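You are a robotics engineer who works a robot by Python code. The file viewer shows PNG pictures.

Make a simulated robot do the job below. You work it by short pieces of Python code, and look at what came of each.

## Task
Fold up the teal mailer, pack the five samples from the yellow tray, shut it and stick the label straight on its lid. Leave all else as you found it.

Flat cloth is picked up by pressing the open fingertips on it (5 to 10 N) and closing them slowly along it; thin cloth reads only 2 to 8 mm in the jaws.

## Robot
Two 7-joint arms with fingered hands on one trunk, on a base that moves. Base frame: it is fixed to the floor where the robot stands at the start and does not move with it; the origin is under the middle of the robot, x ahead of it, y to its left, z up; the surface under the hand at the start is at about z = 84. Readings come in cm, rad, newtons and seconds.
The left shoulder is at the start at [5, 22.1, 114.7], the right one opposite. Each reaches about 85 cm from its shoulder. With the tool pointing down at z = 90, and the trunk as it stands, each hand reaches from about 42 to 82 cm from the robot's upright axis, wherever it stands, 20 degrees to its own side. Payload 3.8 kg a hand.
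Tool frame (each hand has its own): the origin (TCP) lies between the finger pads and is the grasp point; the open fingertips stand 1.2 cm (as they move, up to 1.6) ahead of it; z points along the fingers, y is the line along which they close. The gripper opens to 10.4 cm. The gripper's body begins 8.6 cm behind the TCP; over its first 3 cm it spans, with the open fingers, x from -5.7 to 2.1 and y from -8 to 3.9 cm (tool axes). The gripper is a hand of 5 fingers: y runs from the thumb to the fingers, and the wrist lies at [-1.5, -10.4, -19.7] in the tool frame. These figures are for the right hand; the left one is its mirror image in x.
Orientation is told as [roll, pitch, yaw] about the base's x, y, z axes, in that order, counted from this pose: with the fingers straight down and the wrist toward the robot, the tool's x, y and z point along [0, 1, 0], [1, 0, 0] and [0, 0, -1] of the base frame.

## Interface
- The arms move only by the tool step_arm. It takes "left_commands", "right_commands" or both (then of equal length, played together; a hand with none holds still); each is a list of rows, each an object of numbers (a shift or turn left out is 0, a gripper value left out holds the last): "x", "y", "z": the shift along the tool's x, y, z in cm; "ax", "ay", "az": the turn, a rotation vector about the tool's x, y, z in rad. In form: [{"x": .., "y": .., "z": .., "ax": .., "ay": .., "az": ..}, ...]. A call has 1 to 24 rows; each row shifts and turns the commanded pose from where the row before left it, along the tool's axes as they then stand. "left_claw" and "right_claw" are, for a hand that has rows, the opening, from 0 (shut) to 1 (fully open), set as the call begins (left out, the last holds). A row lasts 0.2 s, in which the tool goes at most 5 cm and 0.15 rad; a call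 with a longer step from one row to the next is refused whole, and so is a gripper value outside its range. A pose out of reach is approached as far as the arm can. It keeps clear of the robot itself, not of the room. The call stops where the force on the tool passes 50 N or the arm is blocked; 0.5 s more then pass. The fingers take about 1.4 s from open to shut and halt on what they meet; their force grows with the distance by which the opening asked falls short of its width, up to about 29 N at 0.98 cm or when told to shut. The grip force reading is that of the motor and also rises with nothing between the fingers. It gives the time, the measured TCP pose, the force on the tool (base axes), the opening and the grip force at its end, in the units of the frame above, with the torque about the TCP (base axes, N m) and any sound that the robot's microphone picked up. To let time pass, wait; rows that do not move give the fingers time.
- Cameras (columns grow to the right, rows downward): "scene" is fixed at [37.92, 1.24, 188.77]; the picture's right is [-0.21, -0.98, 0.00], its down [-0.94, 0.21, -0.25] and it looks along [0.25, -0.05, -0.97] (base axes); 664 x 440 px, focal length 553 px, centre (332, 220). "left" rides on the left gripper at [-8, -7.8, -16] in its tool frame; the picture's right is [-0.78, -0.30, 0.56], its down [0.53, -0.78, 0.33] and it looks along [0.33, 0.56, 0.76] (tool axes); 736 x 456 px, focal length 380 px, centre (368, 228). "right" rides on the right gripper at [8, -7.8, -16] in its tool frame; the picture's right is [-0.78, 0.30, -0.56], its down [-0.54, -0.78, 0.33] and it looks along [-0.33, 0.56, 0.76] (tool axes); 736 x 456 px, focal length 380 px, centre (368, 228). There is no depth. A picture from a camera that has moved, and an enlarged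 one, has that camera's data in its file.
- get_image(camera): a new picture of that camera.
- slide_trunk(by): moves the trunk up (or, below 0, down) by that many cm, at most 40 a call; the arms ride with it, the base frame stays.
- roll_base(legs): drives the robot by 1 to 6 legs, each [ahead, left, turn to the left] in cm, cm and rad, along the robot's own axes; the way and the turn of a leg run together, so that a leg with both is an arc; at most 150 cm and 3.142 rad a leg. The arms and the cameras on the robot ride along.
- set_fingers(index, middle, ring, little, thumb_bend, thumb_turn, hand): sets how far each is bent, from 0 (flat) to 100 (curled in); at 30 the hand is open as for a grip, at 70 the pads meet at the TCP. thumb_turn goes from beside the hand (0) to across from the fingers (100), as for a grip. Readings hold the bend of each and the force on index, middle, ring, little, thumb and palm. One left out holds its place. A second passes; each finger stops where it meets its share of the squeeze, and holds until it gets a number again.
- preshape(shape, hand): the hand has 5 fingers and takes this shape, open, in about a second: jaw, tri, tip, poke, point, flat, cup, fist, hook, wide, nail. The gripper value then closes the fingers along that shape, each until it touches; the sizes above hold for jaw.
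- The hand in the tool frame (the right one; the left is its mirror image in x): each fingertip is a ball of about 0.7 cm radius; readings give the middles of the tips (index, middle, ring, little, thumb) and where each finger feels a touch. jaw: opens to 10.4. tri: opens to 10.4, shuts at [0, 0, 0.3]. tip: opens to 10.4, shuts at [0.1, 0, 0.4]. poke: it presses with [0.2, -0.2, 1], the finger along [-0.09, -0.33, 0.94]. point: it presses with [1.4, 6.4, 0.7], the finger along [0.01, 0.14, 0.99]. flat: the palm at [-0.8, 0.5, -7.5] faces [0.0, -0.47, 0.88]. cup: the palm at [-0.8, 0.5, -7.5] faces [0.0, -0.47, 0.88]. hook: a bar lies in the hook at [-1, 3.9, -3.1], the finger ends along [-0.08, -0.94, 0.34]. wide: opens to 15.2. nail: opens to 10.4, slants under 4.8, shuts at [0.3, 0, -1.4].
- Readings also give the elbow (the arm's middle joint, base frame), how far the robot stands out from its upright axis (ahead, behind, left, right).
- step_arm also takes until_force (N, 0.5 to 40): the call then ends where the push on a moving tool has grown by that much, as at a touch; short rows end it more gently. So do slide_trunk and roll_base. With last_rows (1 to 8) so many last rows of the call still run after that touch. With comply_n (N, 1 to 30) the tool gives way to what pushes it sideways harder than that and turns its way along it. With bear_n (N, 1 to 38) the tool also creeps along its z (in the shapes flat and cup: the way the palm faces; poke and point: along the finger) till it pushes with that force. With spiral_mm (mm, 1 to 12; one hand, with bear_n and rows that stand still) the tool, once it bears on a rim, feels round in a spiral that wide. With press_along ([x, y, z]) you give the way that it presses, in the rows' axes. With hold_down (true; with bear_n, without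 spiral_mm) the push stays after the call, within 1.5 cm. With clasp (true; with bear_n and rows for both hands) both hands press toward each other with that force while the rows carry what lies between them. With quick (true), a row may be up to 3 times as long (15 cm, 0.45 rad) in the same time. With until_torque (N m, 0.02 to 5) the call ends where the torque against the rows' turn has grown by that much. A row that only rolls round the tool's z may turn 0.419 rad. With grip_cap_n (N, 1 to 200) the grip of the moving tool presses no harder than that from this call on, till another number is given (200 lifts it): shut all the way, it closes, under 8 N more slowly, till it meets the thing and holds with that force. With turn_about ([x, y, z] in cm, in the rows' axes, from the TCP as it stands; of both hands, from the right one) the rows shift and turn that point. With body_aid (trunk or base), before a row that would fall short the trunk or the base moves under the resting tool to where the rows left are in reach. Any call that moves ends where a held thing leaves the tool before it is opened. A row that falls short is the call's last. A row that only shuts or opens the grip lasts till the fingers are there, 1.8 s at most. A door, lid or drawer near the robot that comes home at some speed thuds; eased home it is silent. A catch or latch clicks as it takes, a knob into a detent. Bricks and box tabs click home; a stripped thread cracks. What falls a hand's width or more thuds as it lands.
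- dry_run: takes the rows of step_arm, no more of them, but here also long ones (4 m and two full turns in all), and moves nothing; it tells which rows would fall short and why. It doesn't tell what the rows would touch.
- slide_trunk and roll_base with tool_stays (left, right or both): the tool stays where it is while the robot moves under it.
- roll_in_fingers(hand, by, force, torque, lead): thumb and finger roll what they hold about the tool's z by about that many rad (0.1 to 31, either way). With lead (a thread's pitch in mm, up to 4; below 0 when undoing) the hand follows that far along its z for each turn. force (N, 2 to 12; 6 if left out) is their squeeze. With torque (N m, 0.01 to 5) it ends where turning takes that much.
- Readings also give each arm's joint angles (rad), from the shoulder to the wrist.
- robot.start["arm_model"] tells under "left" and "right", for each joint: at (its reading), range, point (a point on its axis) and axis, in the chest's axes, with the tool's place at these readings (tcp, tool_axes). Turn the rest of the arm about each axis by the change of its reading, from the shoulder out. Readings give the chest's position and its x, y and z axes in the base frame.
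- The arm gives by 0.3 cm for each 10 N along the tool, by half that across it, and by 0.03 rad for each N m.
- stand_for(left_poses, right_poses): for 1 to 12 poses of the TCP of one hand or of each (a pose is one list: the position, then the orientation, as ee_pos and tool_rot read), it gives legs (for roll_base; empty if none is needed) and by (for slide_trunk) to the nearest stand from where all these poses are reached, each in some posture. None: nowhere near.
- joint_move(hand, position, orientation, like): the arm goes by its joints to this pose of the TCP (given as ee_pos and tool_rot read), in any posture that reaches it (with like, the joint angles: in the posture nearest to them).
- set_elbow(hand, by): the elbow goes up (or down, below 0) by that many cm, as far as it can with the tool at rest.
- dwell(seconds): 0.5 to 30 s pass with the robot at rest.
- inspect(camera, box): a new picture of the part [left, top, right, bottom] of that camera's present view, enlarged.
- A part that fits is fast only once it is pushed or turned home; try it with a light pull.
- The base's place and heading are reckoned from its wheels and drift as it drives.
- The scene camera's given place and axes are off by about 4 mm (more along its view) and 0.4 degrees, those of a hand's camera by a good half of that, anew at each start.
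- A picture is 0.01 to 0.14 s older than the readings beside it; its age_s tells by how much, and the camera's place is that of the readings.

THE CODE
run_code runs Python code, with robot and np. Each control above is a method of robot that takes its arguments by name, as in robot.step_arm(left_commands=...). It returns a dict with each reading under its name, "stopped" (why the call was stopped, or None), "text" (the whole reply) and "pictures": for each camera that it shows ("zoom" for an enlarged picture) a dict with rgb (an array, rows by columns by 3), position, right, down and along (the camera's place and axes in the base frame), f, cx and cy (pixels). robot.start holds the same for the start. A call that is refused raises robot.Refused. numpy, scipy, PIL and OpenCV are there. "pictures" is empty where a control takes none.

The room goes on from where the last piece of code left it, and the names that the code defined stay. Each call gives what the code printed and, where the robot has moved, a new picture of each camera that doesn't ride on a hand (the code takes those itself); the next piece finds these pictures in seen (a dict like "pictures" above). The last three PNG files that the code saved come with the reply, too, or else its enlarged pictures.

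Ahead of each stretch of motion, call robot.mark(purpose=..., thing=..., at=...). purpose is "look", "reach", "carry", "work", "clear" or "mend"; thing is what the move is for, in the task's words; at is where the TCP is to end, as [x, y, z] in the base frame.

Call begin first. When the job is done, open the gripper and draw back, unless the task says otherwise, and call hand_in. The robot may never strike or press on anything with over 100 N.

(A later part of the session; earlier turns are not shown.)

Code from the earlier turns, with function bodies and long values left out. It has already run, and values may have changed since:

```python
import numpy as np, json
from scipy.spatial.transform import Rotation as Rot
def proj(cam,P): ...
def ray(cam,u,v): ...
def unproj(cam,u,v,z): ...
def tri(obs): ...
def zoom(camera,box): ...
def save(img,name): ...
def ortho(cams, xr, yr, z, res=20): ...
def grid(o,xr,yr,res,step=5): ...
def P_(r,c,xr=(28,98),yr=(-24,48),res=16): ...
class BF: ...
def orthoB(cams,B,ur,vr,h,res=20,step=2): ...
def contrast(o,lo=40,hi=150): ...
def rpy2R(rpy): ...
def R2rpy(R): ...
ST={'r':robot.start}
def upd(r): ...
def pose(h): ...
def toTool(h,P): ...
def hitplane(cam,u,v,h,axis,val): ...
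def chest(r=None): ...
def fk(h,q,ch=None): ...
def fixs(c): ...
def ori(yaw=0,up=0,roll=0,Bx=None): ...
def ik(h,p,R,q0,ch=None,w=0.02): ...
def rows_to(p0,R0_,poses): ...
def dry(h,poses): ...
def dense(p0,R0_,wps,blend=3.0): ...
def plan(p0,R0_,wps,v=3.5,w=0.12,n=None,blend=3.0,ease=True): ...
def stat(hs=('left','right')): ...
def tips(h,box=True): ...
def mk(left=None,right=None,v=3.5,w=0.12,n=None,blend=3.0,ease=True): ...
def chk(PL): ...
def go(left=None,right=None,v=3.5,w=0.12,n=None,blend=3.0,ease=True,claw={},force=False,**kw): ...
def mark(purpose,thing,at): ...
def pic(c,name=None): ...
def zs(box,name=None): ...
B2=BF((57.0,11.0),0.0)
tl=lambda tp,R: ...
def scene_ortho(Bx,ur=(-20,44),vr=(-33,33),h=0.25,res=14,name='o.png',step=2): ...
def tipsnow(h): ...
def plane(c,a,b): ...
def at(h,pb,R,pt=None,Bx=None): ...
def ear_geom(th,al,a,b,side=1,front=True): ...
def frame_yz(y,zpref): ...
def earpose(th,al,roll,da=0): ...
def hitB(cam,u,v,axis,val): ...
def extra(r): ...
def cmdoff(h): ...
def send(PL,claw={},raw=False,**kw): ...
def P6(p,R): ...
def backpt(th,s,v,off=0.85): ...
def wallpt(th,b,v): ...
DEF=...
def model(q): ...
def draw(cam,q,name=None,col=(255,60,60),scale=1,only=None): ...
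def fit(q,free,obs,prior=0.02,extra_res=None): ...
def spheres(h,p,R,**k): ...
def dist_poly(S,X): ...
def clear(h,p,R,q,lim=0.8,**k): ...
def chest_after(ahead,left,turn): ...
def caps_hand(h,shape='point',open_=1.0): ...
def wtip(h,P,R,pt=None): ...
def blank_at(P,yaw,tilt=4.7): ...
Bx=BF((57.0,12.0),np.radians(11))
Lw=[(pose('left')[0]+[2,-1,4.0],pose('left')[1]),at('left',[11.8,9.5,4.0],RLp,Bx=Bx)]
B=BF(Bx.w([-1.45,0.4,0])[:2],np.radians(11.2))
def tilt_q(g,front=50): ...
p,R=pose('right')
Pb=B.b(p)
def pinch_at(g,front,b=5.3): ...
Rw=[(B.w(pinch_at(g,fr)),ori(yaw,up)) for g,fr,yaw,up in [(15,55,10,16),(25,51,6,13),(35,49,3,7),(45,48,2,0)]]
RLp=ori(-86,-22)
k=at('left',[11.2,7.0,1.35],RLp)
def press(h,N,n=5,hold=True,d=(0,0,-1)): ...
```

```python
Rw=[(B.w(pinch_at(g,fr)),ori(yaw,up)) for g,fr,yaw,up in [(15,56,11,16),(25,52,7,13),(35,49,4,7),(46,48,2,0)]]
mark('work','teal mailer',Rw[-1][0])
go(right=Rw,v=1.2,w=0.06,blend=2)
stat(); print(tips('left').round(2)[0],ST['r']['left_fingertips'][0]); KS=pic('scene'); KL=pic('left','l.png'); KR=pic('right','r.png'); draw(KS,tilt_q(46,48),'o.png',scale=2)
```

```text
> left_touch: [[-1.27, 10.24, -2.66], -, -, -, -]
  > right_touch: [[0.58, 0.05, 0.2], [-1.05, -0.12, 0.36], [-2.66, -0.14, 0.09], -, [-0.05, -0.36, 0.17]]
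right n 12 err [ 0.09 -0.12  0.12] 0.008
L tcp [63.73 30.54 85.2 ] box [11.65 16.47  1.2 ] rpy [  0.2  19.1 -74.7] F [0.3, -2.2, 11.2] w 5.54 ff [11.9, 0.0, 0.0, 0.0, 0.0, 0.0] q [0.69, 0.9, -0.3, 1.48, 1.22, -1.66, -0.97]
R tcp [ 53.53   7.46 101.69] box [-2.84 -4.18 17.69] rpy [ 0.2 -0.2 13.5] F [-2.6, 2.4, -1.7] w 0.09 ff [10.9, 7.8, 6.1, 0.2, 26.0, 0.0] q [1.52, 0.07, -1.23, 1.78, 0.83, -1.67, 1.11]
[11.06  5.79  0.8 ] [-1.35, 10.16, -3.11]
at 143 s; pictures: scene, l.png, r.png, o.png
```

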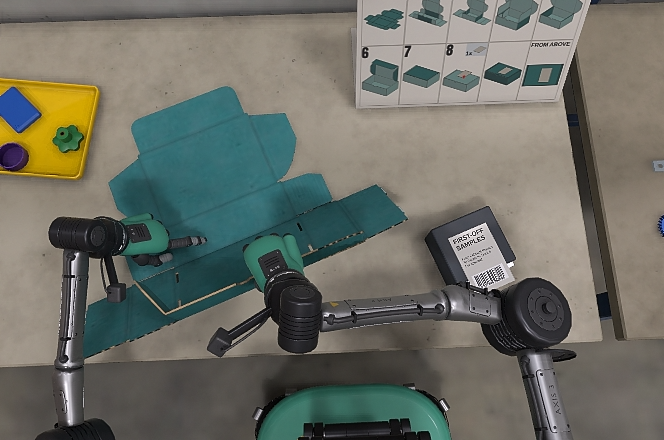

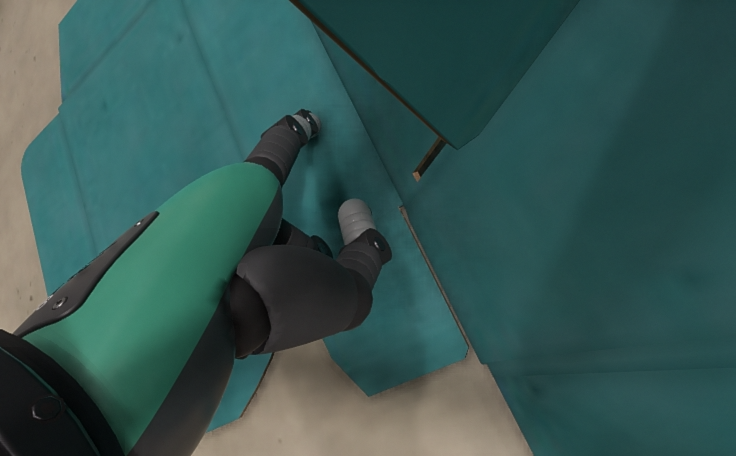

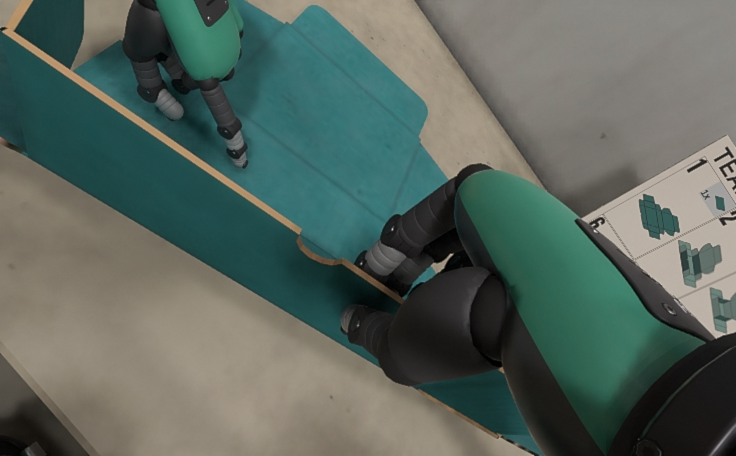

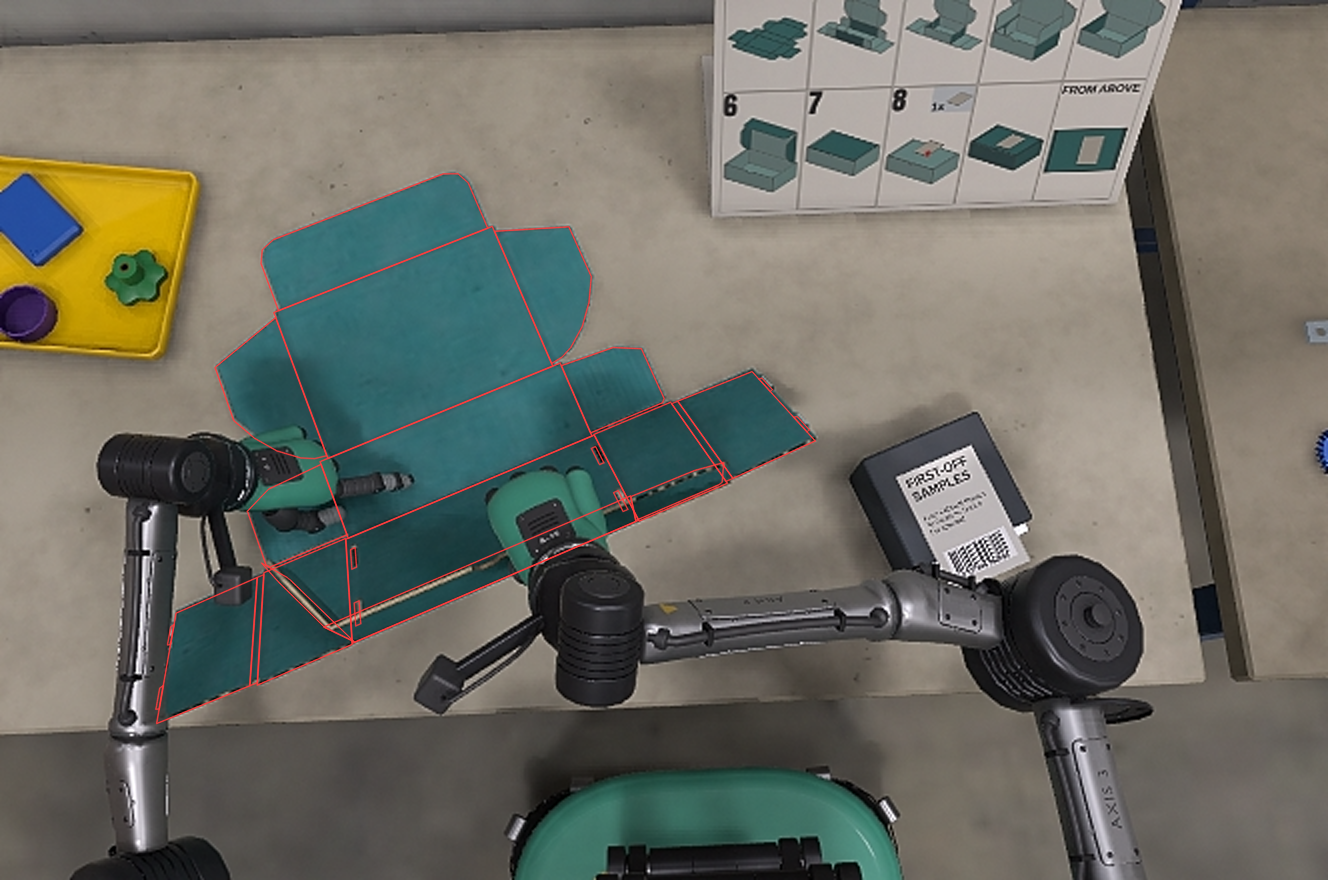

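```python
Rw=[(B.w(pinch_at(g,fr)),ori(yaw,up)) for g,fr,yaw,up in [(35,49,3,7),(25,51,5,13)]]
mark('carry','teal mailer',B.w(pinch_at(0,58)))
go(right=Rw,v=1.6,w=0.07,blend=2)
pL,RL_=pose('left')
Rw=[(B.w(pinch_at(g,fr)),ori(yaw,up)) for g,fr,yaw,up in [(12,54,6,18),(0,57,6,22)]]
RLp=ori(-86,-24)
Lw=[at('left',[10.5,7,6.0],RLp),at('left',[5.5,7,6.0],RLp),at('left',[2.5,7,1.4],RLp)]
PL=mk(left=Lw,v=1.6,blend=2); PR=[pose('right')]*1+plan(*pose('right'),Rw,v=1.5,w=0.06)
PL['right']=PR+[Rw[-1]]*max(0,len(PL['left'])-len(PR)); PL['left']+=[Lw[-1]]*(len(PL['right'])-len(PL['left']))
for kl,kr in zip(PL['left'],PL['right']):
    g=np.interp(B.b(kr[0])[2],[pinch_at(0,57)[2],pinch_at(25,51)[2]],[0,25]); m=tilt_q(g,57); m['back']=max(g,22); print(round(g),clear('left',*kl,m,lim=0.6))
assert chk(PL); send(PL)
stat(); KS=pic('scene'); KL=pic('left','l.png'); KR=pic('right','r.png')
```

```text
> left_touch: [[-1.27, 10.2, -2.75], -, -, -, -]
  > right_touch: [[0.64, 0.01, 0.36], [-1.05, -0.2, 0.27], [-2.58, -0.32, -0.02], -, [0.02, -0.43, 0.18]]
right n 6 err [-0.23  0.11 -0.12] 0.002
25 {'index-back': 0.0, 'index-table': 0.3}
23 {}
19 {}
15 {}
11 {}
6 {}
2 {}
0 {}
0 {}
0 {}
0 {'index-base': 0.3}
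  > left_touch: [[-1.2, 9.92, -2.04], -, -, -, -]
  > right_touch: [[0.96, 0.04, 0.34], [-0.69, -0.13, 0.5], [-2.7, -0.63, -0.15], -, [0.13, -0.44, 0.07]]
left n 11 err [-0.01 -0.   -0.15] 0.037
right n 11 err [0.36 0.11 0.1 ] 0.004
L tcp [55.16 29.24 86.83] box [ 2.99 16.86  2.83] rpy [ -0.1  26.1 -74.4] F [0.3, 0.7, 2.7] w 5.1 ff [1.8, 0.0, 0.1, 0.1, 0.0, 0.1] q [0.45, 1.15, -0.25, 1.9, 1.34, -1.63, -0.7]
R tcp [45.58  6.06 88.74] box [-10.91  -4.01   4.74] rpy [ -0.2 -22.1  17.3] F [-0.3, -1.1, 2.4] w 0.05 ff [17.4, 6.5, 3.2, 0.0, 25.7, 0.0] q [1.29, 0.3, -1.71, 2.25, 0.07, -1.54, 1.48]
at 149 s; pictures: scene, l.png, r.png
```

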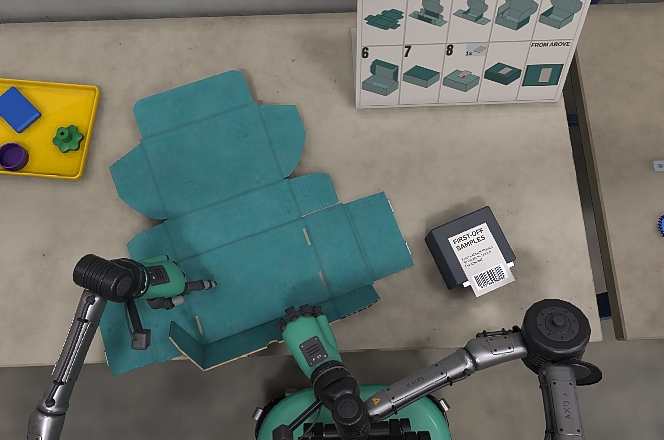

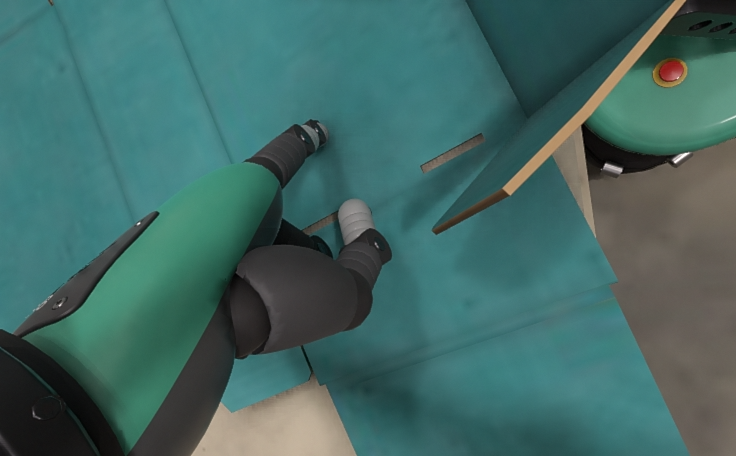

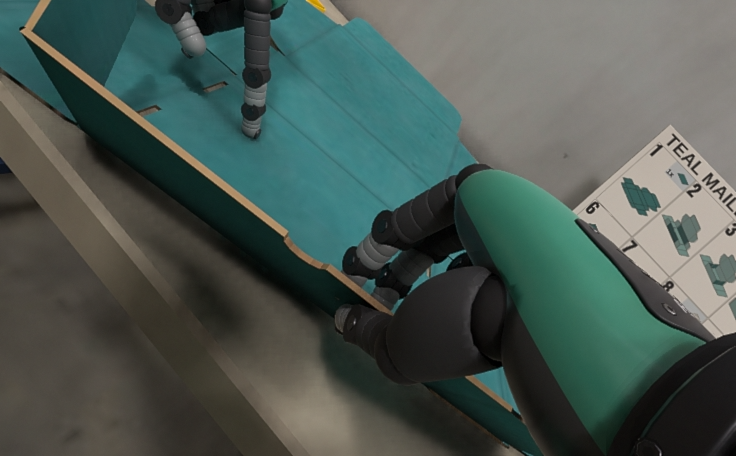

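```python
def cmdpose(h):
    p,R=pose(h); F=np.array(ST['r'][h+'_force'],float); Mo=np.array(ST['r'][h+'_moment'],float)
    dR=Rot.from_rotvec(-0.03*Mo).as_matrix() if np.linalg.norm(Mo)>0.15 else np.eye(3)
    return p+cmdoff(h),dR@R
def send(PL,claw={},raw=False,**kw):
    n=len(next(iter(PL.values()))); rows={}
    for h in PL:
        p,R=pose(h); pc,Rc=(p,R) if ('bear_n' in kw or raw) else cmdpose(h)
        off=pc-p; rv=Rot.from_matrix(Rc@R.T).as_rotvec(); k=min(n,3); f=lambda i:max(0,1-(i+1)/k)
        rows[h]=rows_to(pc,Rc,[(P+off*f(i),Rot.from_rotvec(rv*f(i)).as_matrix()@Q) for i,(P,Q) in enumerate(PL[h])])
    k=int(np.ceil(n/24)); m=int(np.ceil(n/k))
    for i in range(0,n,m):
        a={h+'_commands':rows[h][i:i+m] for h in PL}
        if i==0: a.update({h+'_claw':c for h,c in claw.items()})
        r=upd(robot.step_arm(**a,**kw)); extra(r)
        if r['stopped']: print('STOPPED',r['stopped']); break
        if 'out of reach' in r['text']: break
    for h in PL:
        p,R=pose(h); print(h,'n',n,'err',(p-PL[h][-1][0]).round(2),round(Rot.from_matrix(R.T@PL[h][-1][1]).magnitude(),3))
    return r
def run(PL,claw={},**kw):
    if not chk(PL): raise RuntimeError('dry run failed')
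    return send(PL,claw,**kw)
p,R=pose('right'); Rp=ori(15,2,5); MID=np.array([-1.08,5.9,0.4]); pin=at('right',[-3.0,-0.5,1.2],Rp,pt=MID)
mark('reach','teal mailer',pin[0])
PL=mk(right=[(p+[0,0,3.6],ori(10,12)),(pin[0]+[0,0,7.0],Rp)],v=1.8,blend=1.5); PL['right']=[(p,R)]*5+PL['right']
run(PL,claw={'right':1.0})
upd(robot.set_fingers(hand='right',thumb_turn=10,thumb_bend=30))
stat(); KS=pic('scene'); KL=pic('left','l.png'); KR=pic('right','r.png'); print(toTool('right',tipsnow('right')).round(2))
T=scene_ortho(B,res=15)
```

```text
right n 10 err [-0.25 -0.06 -0.04] 0.008
L tcp [55.26 29.24 86.88] box [ 3.09 16.84  2.88] rpy [  0.1  26.1 -74.4] F [0.8, -0.3, 2.9] w 5.04 ff [2.5, 0.1, 0.1, 0.0, 0.1, 0.1] q [0.45, 1.15, -0.25, 1.9, 1.34, -1.63, -0.7]
R tcp [46.78  9.26 92.37] box [-9.11 -1.11  8.37] rpy [ 5.1 -1.5 25.9] F [-0.9, -0.3, 0.3] w 11.24 ff [0.1, 0.1, 0.0, 0.0, 0.1, 0.1] q [1.37, 0.22, -1.42, 2.03, 0.72, -1.42, 1.16]
[[ 0.58  5.76  0.08]
 [-1.05  5.86  0.24]
 [-2.76  6.02 -0.21]
 [-4.39  5.64 -2.08]
 [ 5.31 -5.98 -1.12]]
at 157 s; pictures: scene, l.png, r.png, o.png
```

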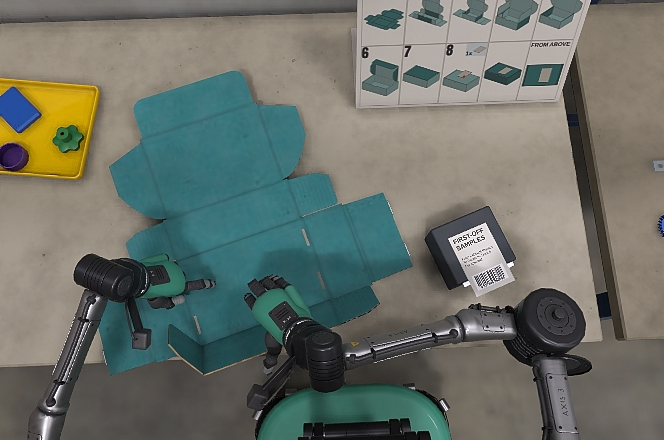

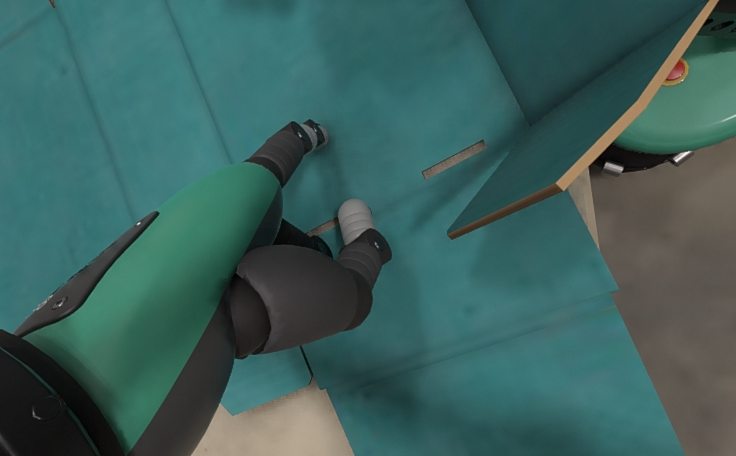

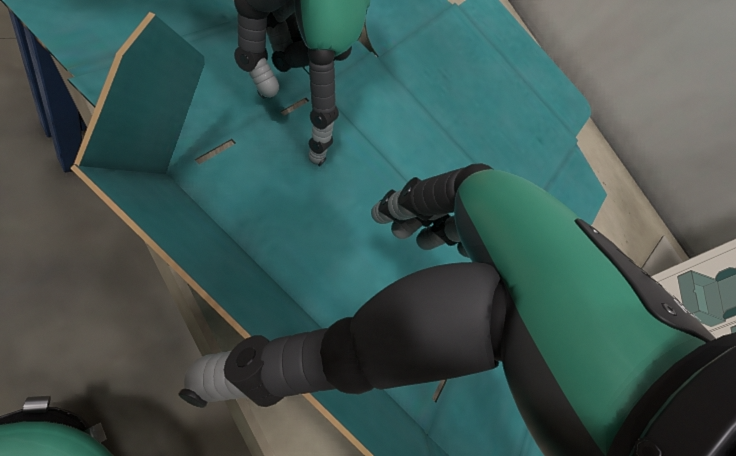

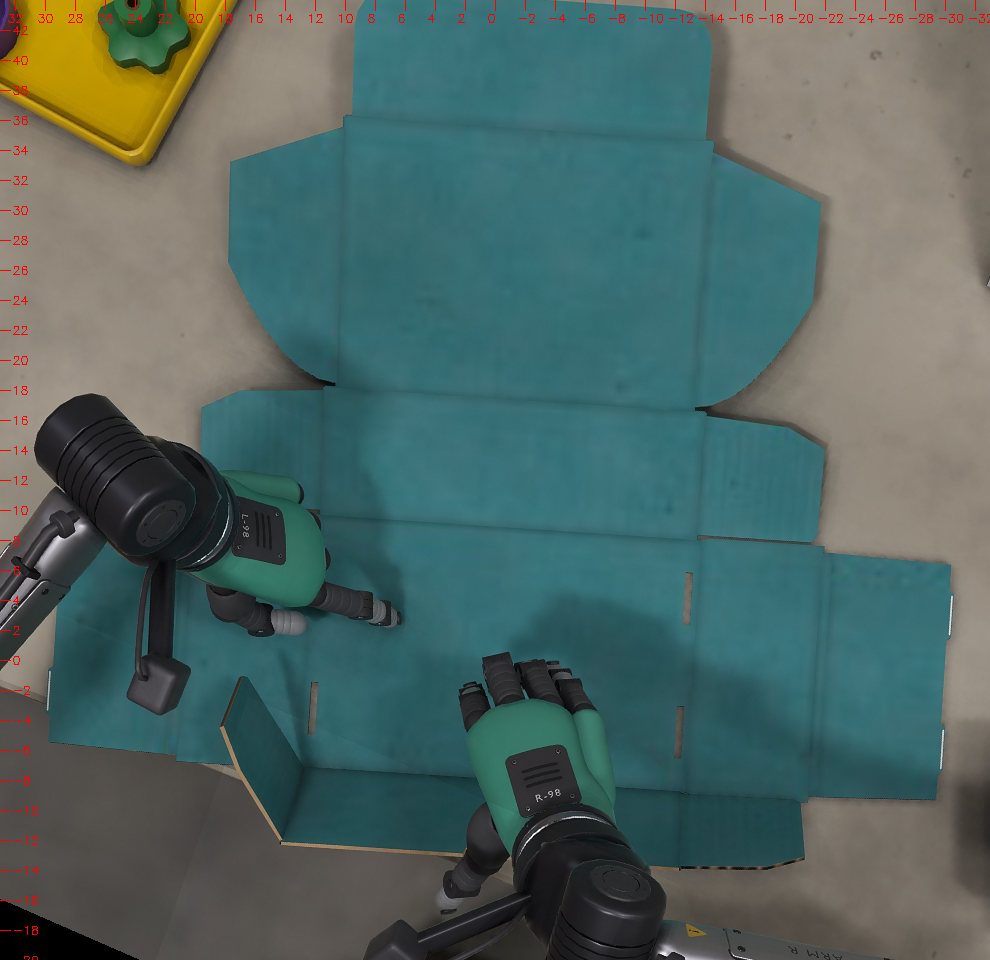

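```python
upd(robot.set_fingers(hand='right',thumb_bend=85))
B=BF(B.w([0.35,-0.45,0])[:2],np.radians(7.6)); print(B.c)
KS=pic('scene'); KR=pic('right','r.png'); print(toTool('right',tipsnow('right')).round(2))
Zb=zs([100,60,340,220],'z2.png')
```

```text
[55.93105675 11.74253003 84.        ]
[[ 0.58  5.77  0.11]
 [-1.05  5.87  0.27]
 [-2.76  6.03 -0.18]
 [-4.39  5.65 -2.05]
 [ 6.05  2.48 -3.72]]
at 159 s; pictures: scene, r.png, z2.png
```

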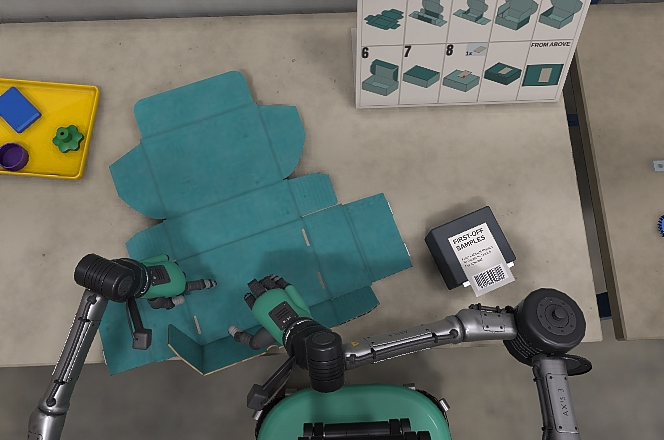

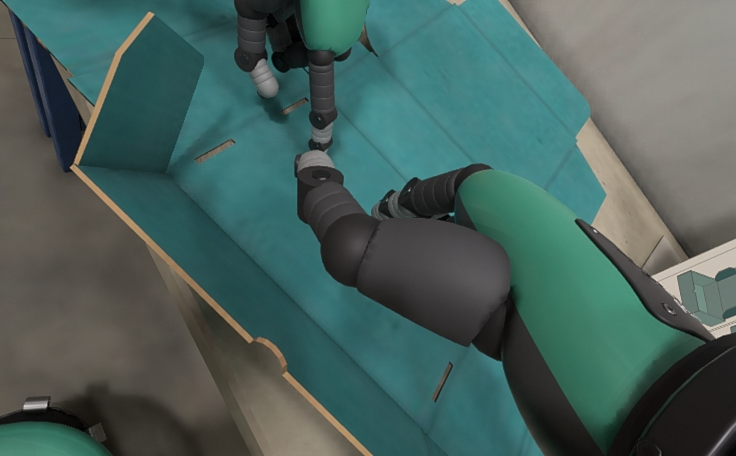

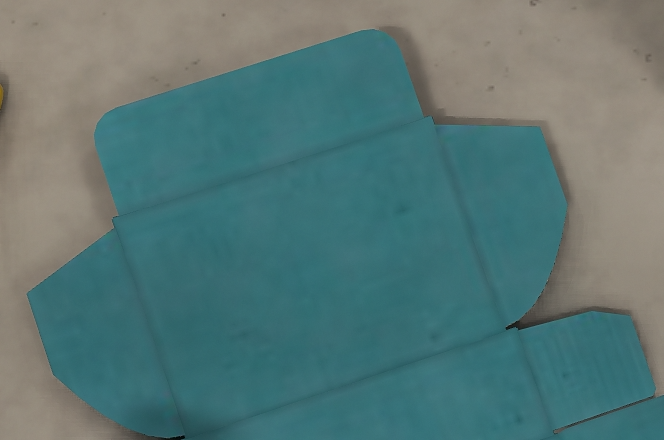

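```python
obs=[(Zb,'dL',6,27,294),(Zb,'dL',5,52,374),(Zb,'dR',6,541,127),(Zb,'dR',5,568,205),(Zb,'lid',1,113,218),(Zb,'lid',2,431,116),(Zb,'ebR',3,630,315),
(KR,'front',1,74,167),(KR,'efL',3,152,13),(KS,'inR',2,385,193),(KS,'inR',1,412,267),(KS,'inL',1,111,376),(KR,'dL',1,356,22)][:-1]
q=fit(dict(DEF,x=B.c[0],y=B.c[1],yaw=7.6,back=18,efL=65),['x','y','yaw','front','back','lid','efL'],obs)
B=BF((q['x'],q['y']),np.radians(q['yaw'])); print(B.b(model(q)['dL']).round(1))
Rp=ori(15,2,5); pin=at('right',[-3.0,-0.5,1.25],Rp,pt=MID)
mark('work','teal mailer',pin[0])
go(right=[pin],v=1.8); press('right',24,n=6)
stat(); print(tips('right').round(2))
```

```text
{'x': 55.96, 'y': 11.76, 'yaw': 7.47, 'front': 46.29, 'back': 12.61, 'lid': -2.43, 'efL': 68.21} res cm [0.03 0.15 0.12 0.16 0.08 0.06 0.16 0.4  0.19 0.27 0.31 0.03]
[[16.7 11.8  2. ]
 [16.9 13.   2.1]
 [17.5 14.2  2.2]
 [19.1 16.1  2.5]
 [21.1 17.7  2.8]
 [23.6 19.   3.3]
 [29.5 19.   4.3]
 [32.1 11.8  4.8]]
  > left_touch: [[-1.07, 9.69, -1.84], -, -, -, -]
right n 5 err [-0.04 -0.08  0.1 ] 0.007
  > left_mean force: [-0.18, -0.17, 1.61]
  > right_mean force: [-2.89, -1.97, 14.61]
  > right_touch: [-, [-1.46, 6.12, 0.94], -, -, -]
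right n 6 err [ 0.1   0.06 -0.7 ] 0.053
L tcp [55.06 29.27 86.86] box [ 1.39 17.48  2.86] rpy [  0.1  26.5 -74.4] F [0.0, -0.6, -0.5] w 5.24 ff [0.3, 0.0, 0.0, 0.1, 0.1, 0.0] q [0.45, 1.15, -0.26, 1.9, 1.33, -1.63, -0.71]
R tcp [47.25  9.55 84.94] box [-8.92 -1.06  0.94] rpy [ 4.6 -5.  22.7] F [-5.3, -2.7, 21.4] w 6.71 ff [0.1, 21.1, 0.0, 0.0, 0.0, 0.1] q [1.25, 0.22, -1.57, 1.98, 0.46, -1.31, 1.26]
[[-3.44  1.09  1.23]
 [-2.89 -0.53  1.19]
 [-2.4  -2.1   1.25]
 [-2.41 -3.98  3.  ]
 [-8.12  5.57  6.31]]
at 162 s; pictures: scene
```

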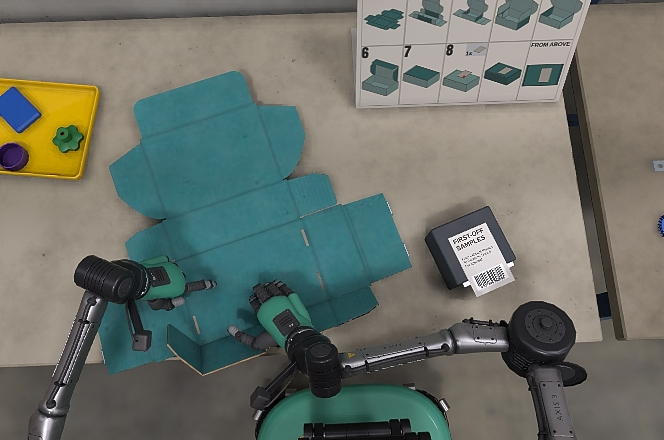

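```python
p,R=pose('left')
Lw=[(p+B.d([0.5,1.0,4.0]),R),at('left',[13,21,7.5],ori(-70,-14)),at('left',[22.3,21.8,1.6],ori(-56,-7))]
PL=mk(left=Lw,v=3,blend=3); print([clear('left',*k,q,lim=0.6) for k in PL['left']])
mark('reach','teal mailer',Lw[-1][0]); run(PL)
stat(); KL=pic('left','l.png'); KS=pic('scene'); Zc=zoom('left',[170,0,440,200]); draw(Zc,q,'z1.png')
```

```text
[{}, {}, {}, {}, {}, {}, {}, {}, {}, {}, {}]
  > right_touch: [-, [-1.58, 6.13, 0.94], -, -, -]
left n 11 err [ 0.04 -0.07  0.02] 0.005
L tcp [69.65 44.36 84.26] box [17.82 30.55  0.26] rpy [ -0.2   7.1 -48.8] F [0.2, 0.0, -0.3] w 5.1 ff [0.0, 0.1, 0.0, 0.0, 0.0, 0.1] q [0.86, 0.94, -0.23, 0.89, 1.31, -1.44, -1.1]
R tcp [47.16  9.66 84.61] box [-9.   -0.93  0.61] rpy [ 4.7 -5.6 22.6] F [-5.1, -2.8, 22.8] w 6.71 ff [0.0, 22.5, 0.1, 0.0, 0.0, 0.0] q [1.25, 0.22, -1.57, 1.98, 0.45, -1.31, 1.26]
at 165 s; pictures: scene, l.png, z1.png
```

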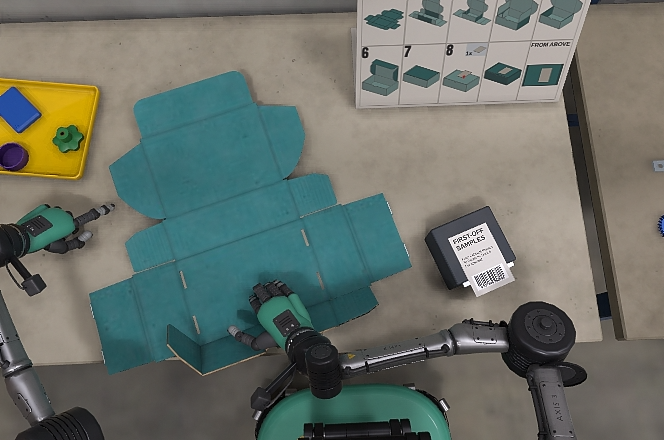

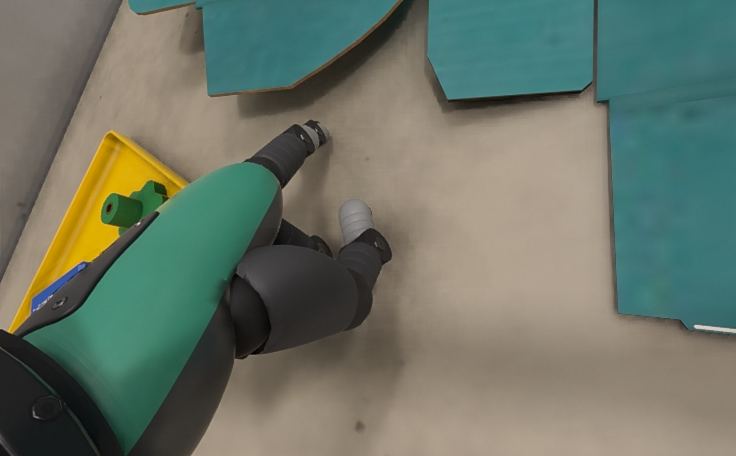

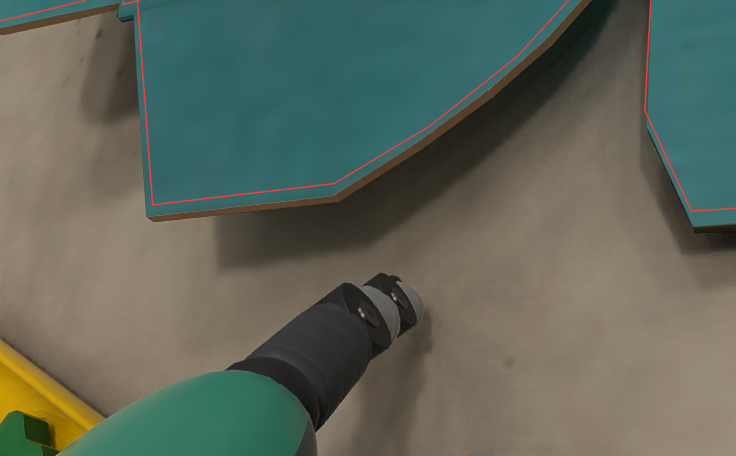

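```python
obs=[(Zc,'dL',6,149,219),(Zc,'dL',5,338,200),(Zc,'ebL',3,694,229),(KL,'ebL',2,592,85),(KL,'sL',2,597,101),(KL,'inL',2,617,313),(Zc,'lid',1,119,16)]
ql=fit(q,['x','y','yaw','back','lid'],obs); print(B.b(model(ql)['dL']).round(1))
ql=fit(q,['x','y','z','back','lid'],obs); print(B.b(model(ql)['dL']).round(1))
print(tips('left').round(2)[[0,4]])
```

```text
{'x': 55.89, 'y': 12.02, 'yaw': 7.93, 'back': 12.25, 'lid': -1.56} res cm [0.07 0.05 0.12 0.36 0.14 0.14 0.02]
[[16.6 12.2  2. ]
 [16.8 13.4  2. ]
 [17.3 14.6  2.1]
 [18.9 16.5  2.4]
 [21.  18.1  2.8]
 [23.4 19.5  3.3]
 [29.3 19.5  4.4]
 [31.9 12.3  4.9]]
{'x': 55.66, 'y': 12.22, 'z': 84.65, 'back': 9.23, 'lid': 1.3} res cm [0.05 0.08 0.04 0.33 0.18 0.1  0.05]
[[16.5 12.3  2. ]
 [16.7 13.5  2.1]
 [17.3 14.7  2.2]
 [18.9 16.6  2.5]
 [21.  18.2  2.8]
 [23.4 19.5  3.3]
 [29.3 19.5  4.4]
 [31.9 12.3  4.9]]
[[22.3  21.69  1.64]
 [18.21 26.73  2.52]]
at 165 s; pictures: none, as the robot has not moved
```

```python
SC_OFF=np.array([-0.47,-0.37,0.0])
B=BF((55.87,12.12),np.radians(7.6)); q=dict(q,x=55.87,y=12.12,yaw=7.6,efL=66)
def bk(th,s,v,yaw,up,roll=0): return at('left',backpt(th,s,v),ori(yaw,up,roll))
W1=[at('left',[23.3,15.2,1.7],ori(-60,-7))]+[bk(*a) for a in [(20,14.8,14.6,-63,0),(35,14.5,14.5,-69,6),(50,14.3,14.3,-76,10),(70,14,14,-85,12)]]
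W2=[bk(*a) for a in [(85,13.5,13.5,-93,12),(98,12,12,-99,10),(108,7.2,10,-103,8)]]
W3=[bk(*a) for a in [(120,6.8,9.3,-101,3),(135,6.7,9,-97,-6),(150,6.6,9,-92,-14),(166,6.5,9,-88,-22)]]
print(dry('left',W1+W2+W3)[:300])
for k,th in zip(W1+W2+W3,[12,20,35,50,70,85,98,108,120,135,150,166]): print(th,clear('left',*k,dict(q,back=th,lid=min(0,135-th))))
mark('work','teal mailer',W1[-1][0])
go(left=W1,v=1.3,w=0.07,blend=1.5)
stat(); KS=pic('scene'); KL=pic('left','l.png'); KR=pic('right','r.png')
```

```text
every row is in reach
12 {'index-dL': -0.8}
20 {'index-dL': -0.8}
35 {'index-dL': -0.8}
50 {'index-dL': -0.8}
70 {'index-dL': -1.0}
85 {'index-dL': -0.0}
98 {'index-lid': -0.0, 'index-dL': -0.0}
108 {'index-back': -0.0, 'thumb-ebL': 0.5, 'index-lid': 0.4, 'index-dL': 0.8}
120 {'index-back': -0.0, 'thumb-ebL': 0.4, 'index-lid': 0.7}
135 {'index-back': -0.0, 'thumb-ebL': 0.6}
150 {'index-back': -0.0}
166 {'index-back': -0.0}
  > right_touch: [[0.44, 5.96, 0.78], [-1.72, 7.21, 0.73], [-3.1, 6.47, 0.58], -, -]
left n 15 err [ 0.16 -0.05  0.05] 0.008
L tcp [67.27 36.7  92.62] box [14.55 22.86  8.62] rpy [  0.3 -11.7 -77.3] F [0.9, 0.1, -0.1] w 5.12 ff [0.0, 0.0, 0.0, 0.0, 0.0, 0.1] q [0.87, 0.91, -0.09, 0.98, 1.6, -1.76, -1.4]
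R tcp [47.45  9.53 84.29] box [-8.69 -1.45  0.29] rpy [ 4.4 -6.2 22.4] F [-0.4, -4.1, 23.6] w 6.74 ff [1.5, 19.1, 2.7, 0.0, 0.0, 0.0] q [1.24, 0.22, -1.58, 1.98, 0.42, -1.3, 1.27]
at 169 s; pictures: scene, l.png, r.png
```

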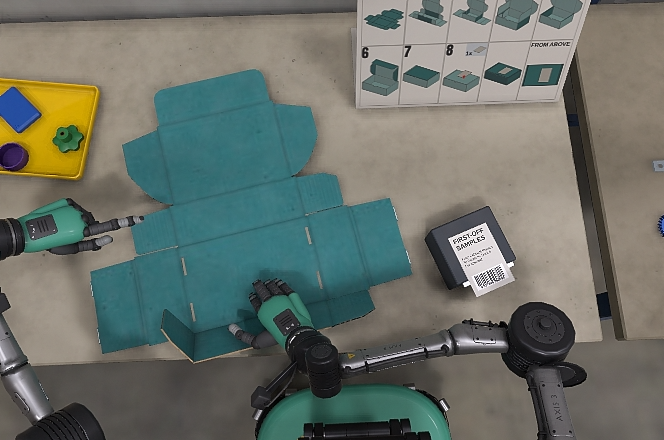

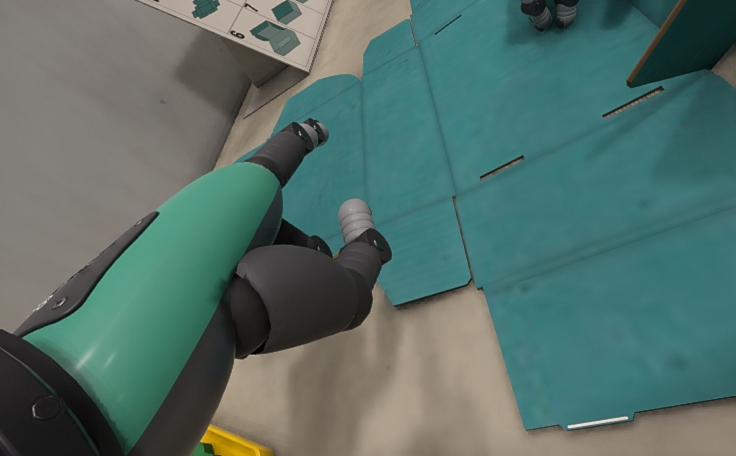

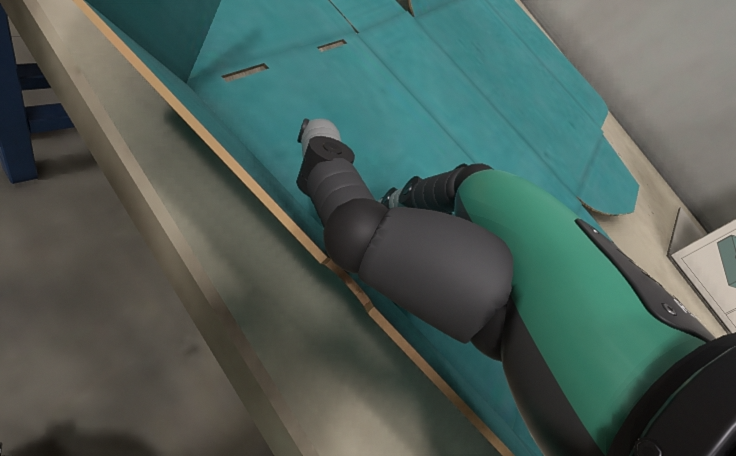

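```python
Zb=zs([110,60,350,220],'z2.png'); Za=zs([80,180,330,380],'z1.png'); print(ST['r']['right_fingertips'],ST['r']['right_bend'])
```

```text
[[0.61, 5.94, 0.23], [-1.19, 6.81, 0.02], [-2.77, 6.13, 0.05], [-4.39, 5.67, -1.93], [6.58, 2.97, -4.61]] [30.0, 25.0, 28.0, 30.0, 84.0, 18.0]
at 169 s; pictures: z2.png, z1.png
```

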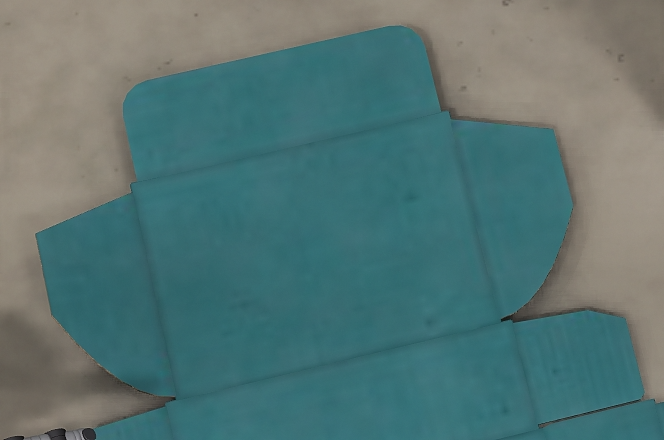

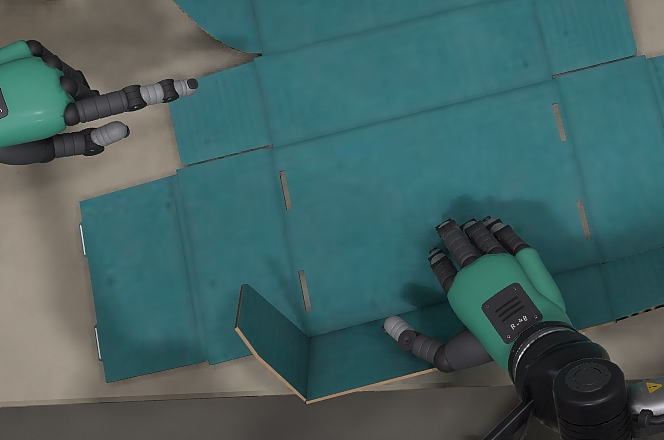

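```python
obs=[(Zb,'dL',6,36,234),(Zb,'dL',5,52,314),(Zb,'dR',6,553,129),(Zb,'dR',5,573,207),(Zb,'lid',1,131,184),(Zb,'lid',2,448,110),(Zb,'ebR',3,626,318),
(Za,'front',1,306,403),(Za,'efL',3,236,327),(Za,'inL',2,80,202),(Za,'inL',1,107,383),(KS,'inR',2,390,198),(KS,'inR',1,412,275),
(KL,'ebL',3,393,305),(KL,'inL',2,526,431),(KL,'dR',6,288,99),(KL,'dR',5,328,73),(KL,'ebR',3,376,37)]
q=fit(q,['x','y','yaw','front','back','lid','efL'],obs[:13]); draw(KL,q,'l.png'); draw(KR,q,'r.png')
q2=fit(q,['x','y','yaw','front','back','lid','efL'],obs)
```

```text
{'x': 57.33, 'y': 12.31, 'yaw': 1.64, 'front': 45.59, 'back': 13.97, 'lid': -9.83, 'efL': 68.14} res cm [0.76 0.67 0.23 0.36 0.31 0.19 0.08 0.28 0.05 0.29 0.21 0.05 0.07]
{'x': 57.07, 'y': 12.29, 'yaw': 1.57, 'front': 47.28, 'back': 9.69, 'lid': -3.56, 'efL': 67.91} res cm [0.95 0.92 0.26 0.21 0.15 0.17 0.23 0.31 0.01 0.06 0.13 0.32 0.35 0.23
 0.49 0.42 1.37 0.53]
at 169 s; pictures: l.png, r.png
```

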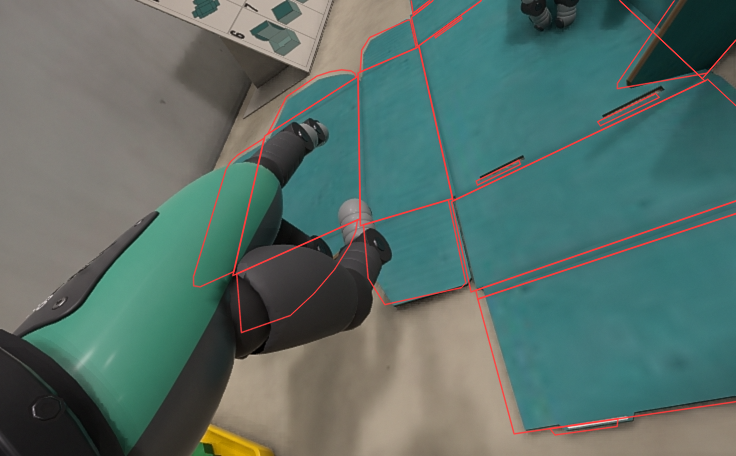

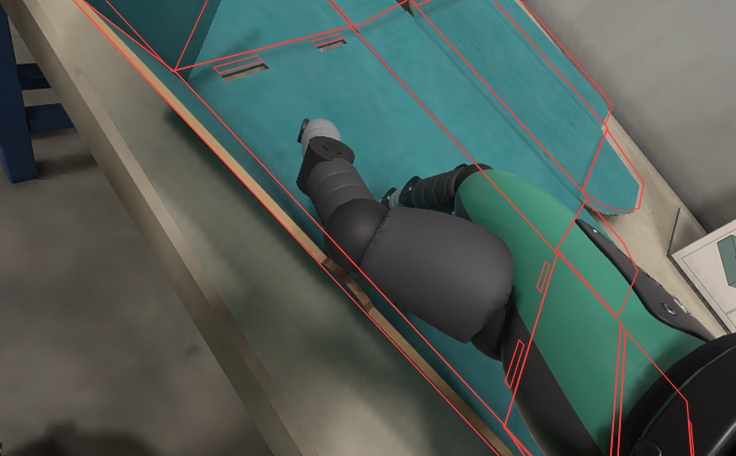

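```python
q=fit(dict(q,dL=25),['x','y','yaw','front','back','lid','efL','dL','dR'],obs[:15]); B=BF((q['x'],q['y']),np.radians(q['yaw'])); print(B.b(model(q)['dL']).round(1))
z=zoom('right',[380,0,680,230]); draw(z,q,'z1.png'); draw(Zb,q,'z2.png')
```

```text
{'x': 57.16, 'y': 12.19, 'yaw': 2.07, 'front': 47.9, 'back': 7.59, 'lid': -2.19, 'efL': 66.52, 'dL': 27.54, 'dR': -2.19} res cm [0.08 0.04 0.07 0.07 0.07 0.05 0.04 0.1  0.02 0.11 0.17 0.01 0.17 0.16
 0.3 ]
[[16.8 11.8  1.3]
 [17.  12.9  1.9]
 [17.5 13.9  2.5]
 [19.  15.6  3.5]
 [21.1 17.   4.5]
 [23.5 18.2  5.3]
 [29.5 18.2  5.8]
 [32.4 11.8  2.8]]
at 169 s; pictures: z1.png, z2.png
```

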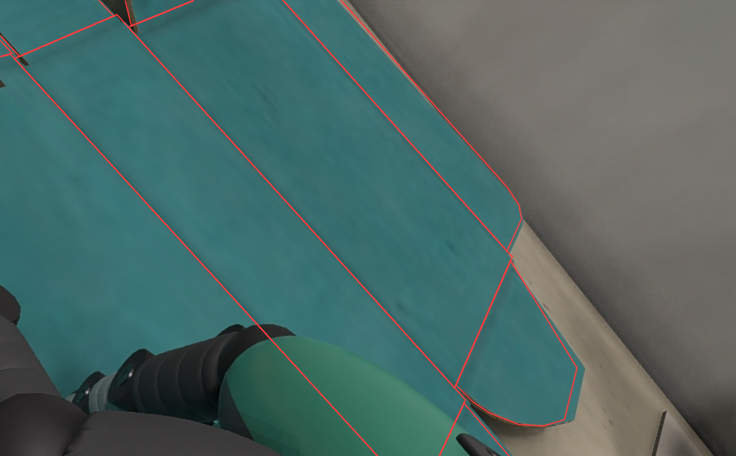

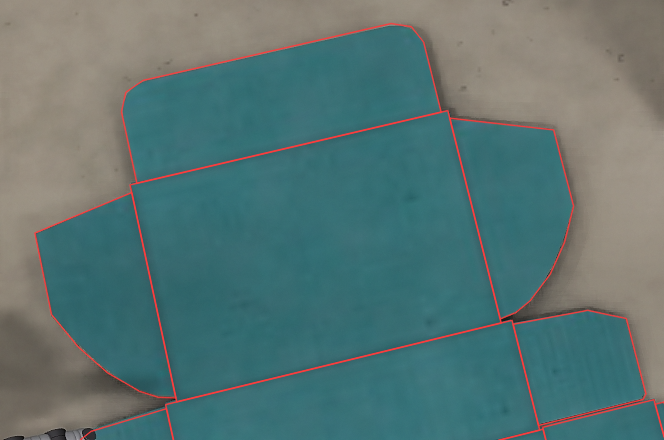

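```python
Rp=ori(20,-6.5,3); TH=np.array([0,-0.9,0.25]); pin=at('right',[-6.9,2.0,1.15],Rp,pt=TH)
p,R=pose('right'); print(B.b(pin[0]),B.b(pin[0]+Rp@[-1.1,7.3,-0.3]),dry('right',[(pin[0]+[0,0,3],Rp),pin])[:150])
mark('mend','teal mailer',pin[0])
go(right=[(p+[0,0,2.0],R),(pin[0]+[0,0,3.0],Rp)],v=1.6,blend=1)
upd(robot.set_fingers(hand='right',index=20,middle=21,ring=21,little=12,thumb_bend=68,thumb_turn=100))
KR=pic('right','r.png'); KS=pic('scene'); print(toTool('right',tipsnow('right')).round(2)); print(B.b(tipsnow('right')).round(2)); draw(KS,q,'o.png',scale=2)
```

```text
[-6.02868048  2.30321068  1.29616966] [1.1938018  3.74627953 0.71024977] every row is in reach
right n 7 err [-0.4  -0.03 -0.45] 0.023
[[ 0.67  7.42 -0.48]
 [-1.23  7.61  0.  ]
 [-3.1   7.43 -0.58]
 [-5.07  6.97 -2.74]
 [ 6.61 -0.55 -1.81]]
[[ 0.34  5.41  3.2 ]
 [ 1.07  3.68  2.6 ]
 [ 1.61  1.86  3.1 ]
 [ 2.14 -0.16  5.2 ]
 [-8.86  8.34  5.9 ]]
at 172 s; pictures: scene, r.png, o.png
```

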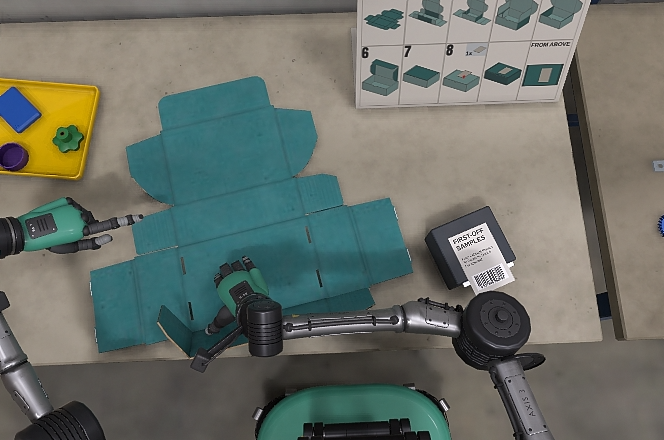

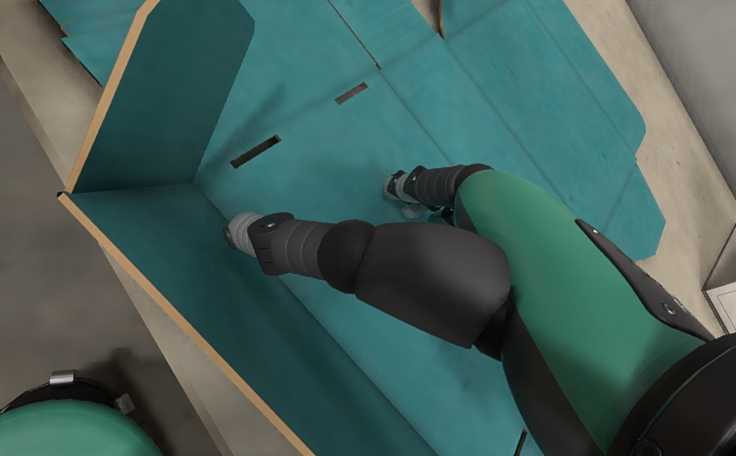

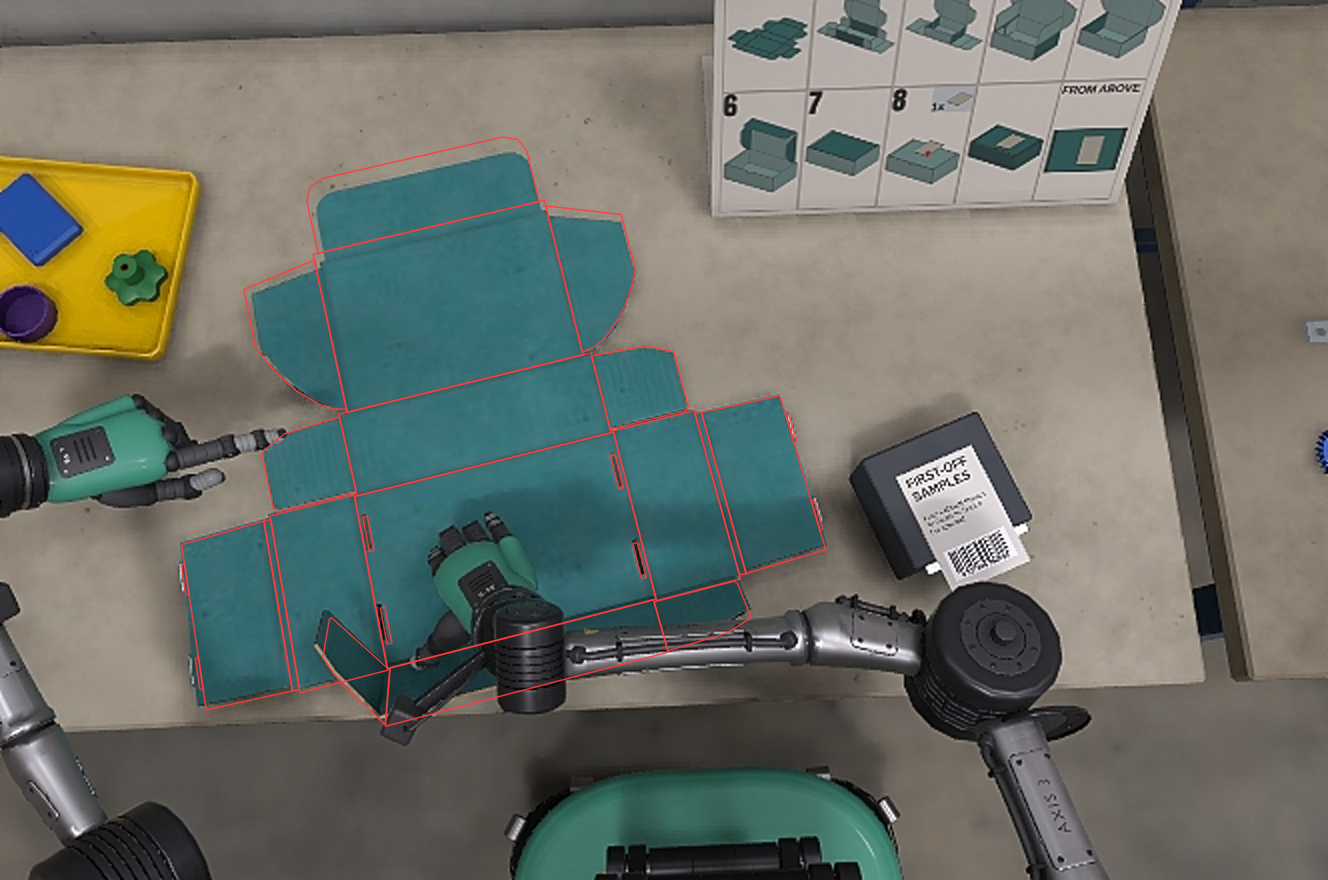

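```python
r=upd(robot.dwell(seconds=0.5)); print(r['right_fingertips'],r['right_bend'],r['right_finger forces']); print(tips('right').round(2)); KR=pic('right','r.png')
```

```text
[[0.77, 7.27, -0.43], [-1.1, 7.53, 0.11], [-2.9, 7.31, -0.55], [-4.91, 6.8, -2.82], [6.93, -1.04, -1.76]] [19.0, 21.0, 21.0, 12.0, 76.0, 27.0] [0.0, 0.0, 0.0, 0.0, 0.1, 0.0]
[[ 0.15  5.46  3.18]
 [ 0.93  3.79  2.51]
 [ 1.41  2.02  3.1 ]
 [ 1.93 -0.06  5.31]
 [-9.44  8.49  5.94]]
at 172 s; pictures: scene, r.png
```

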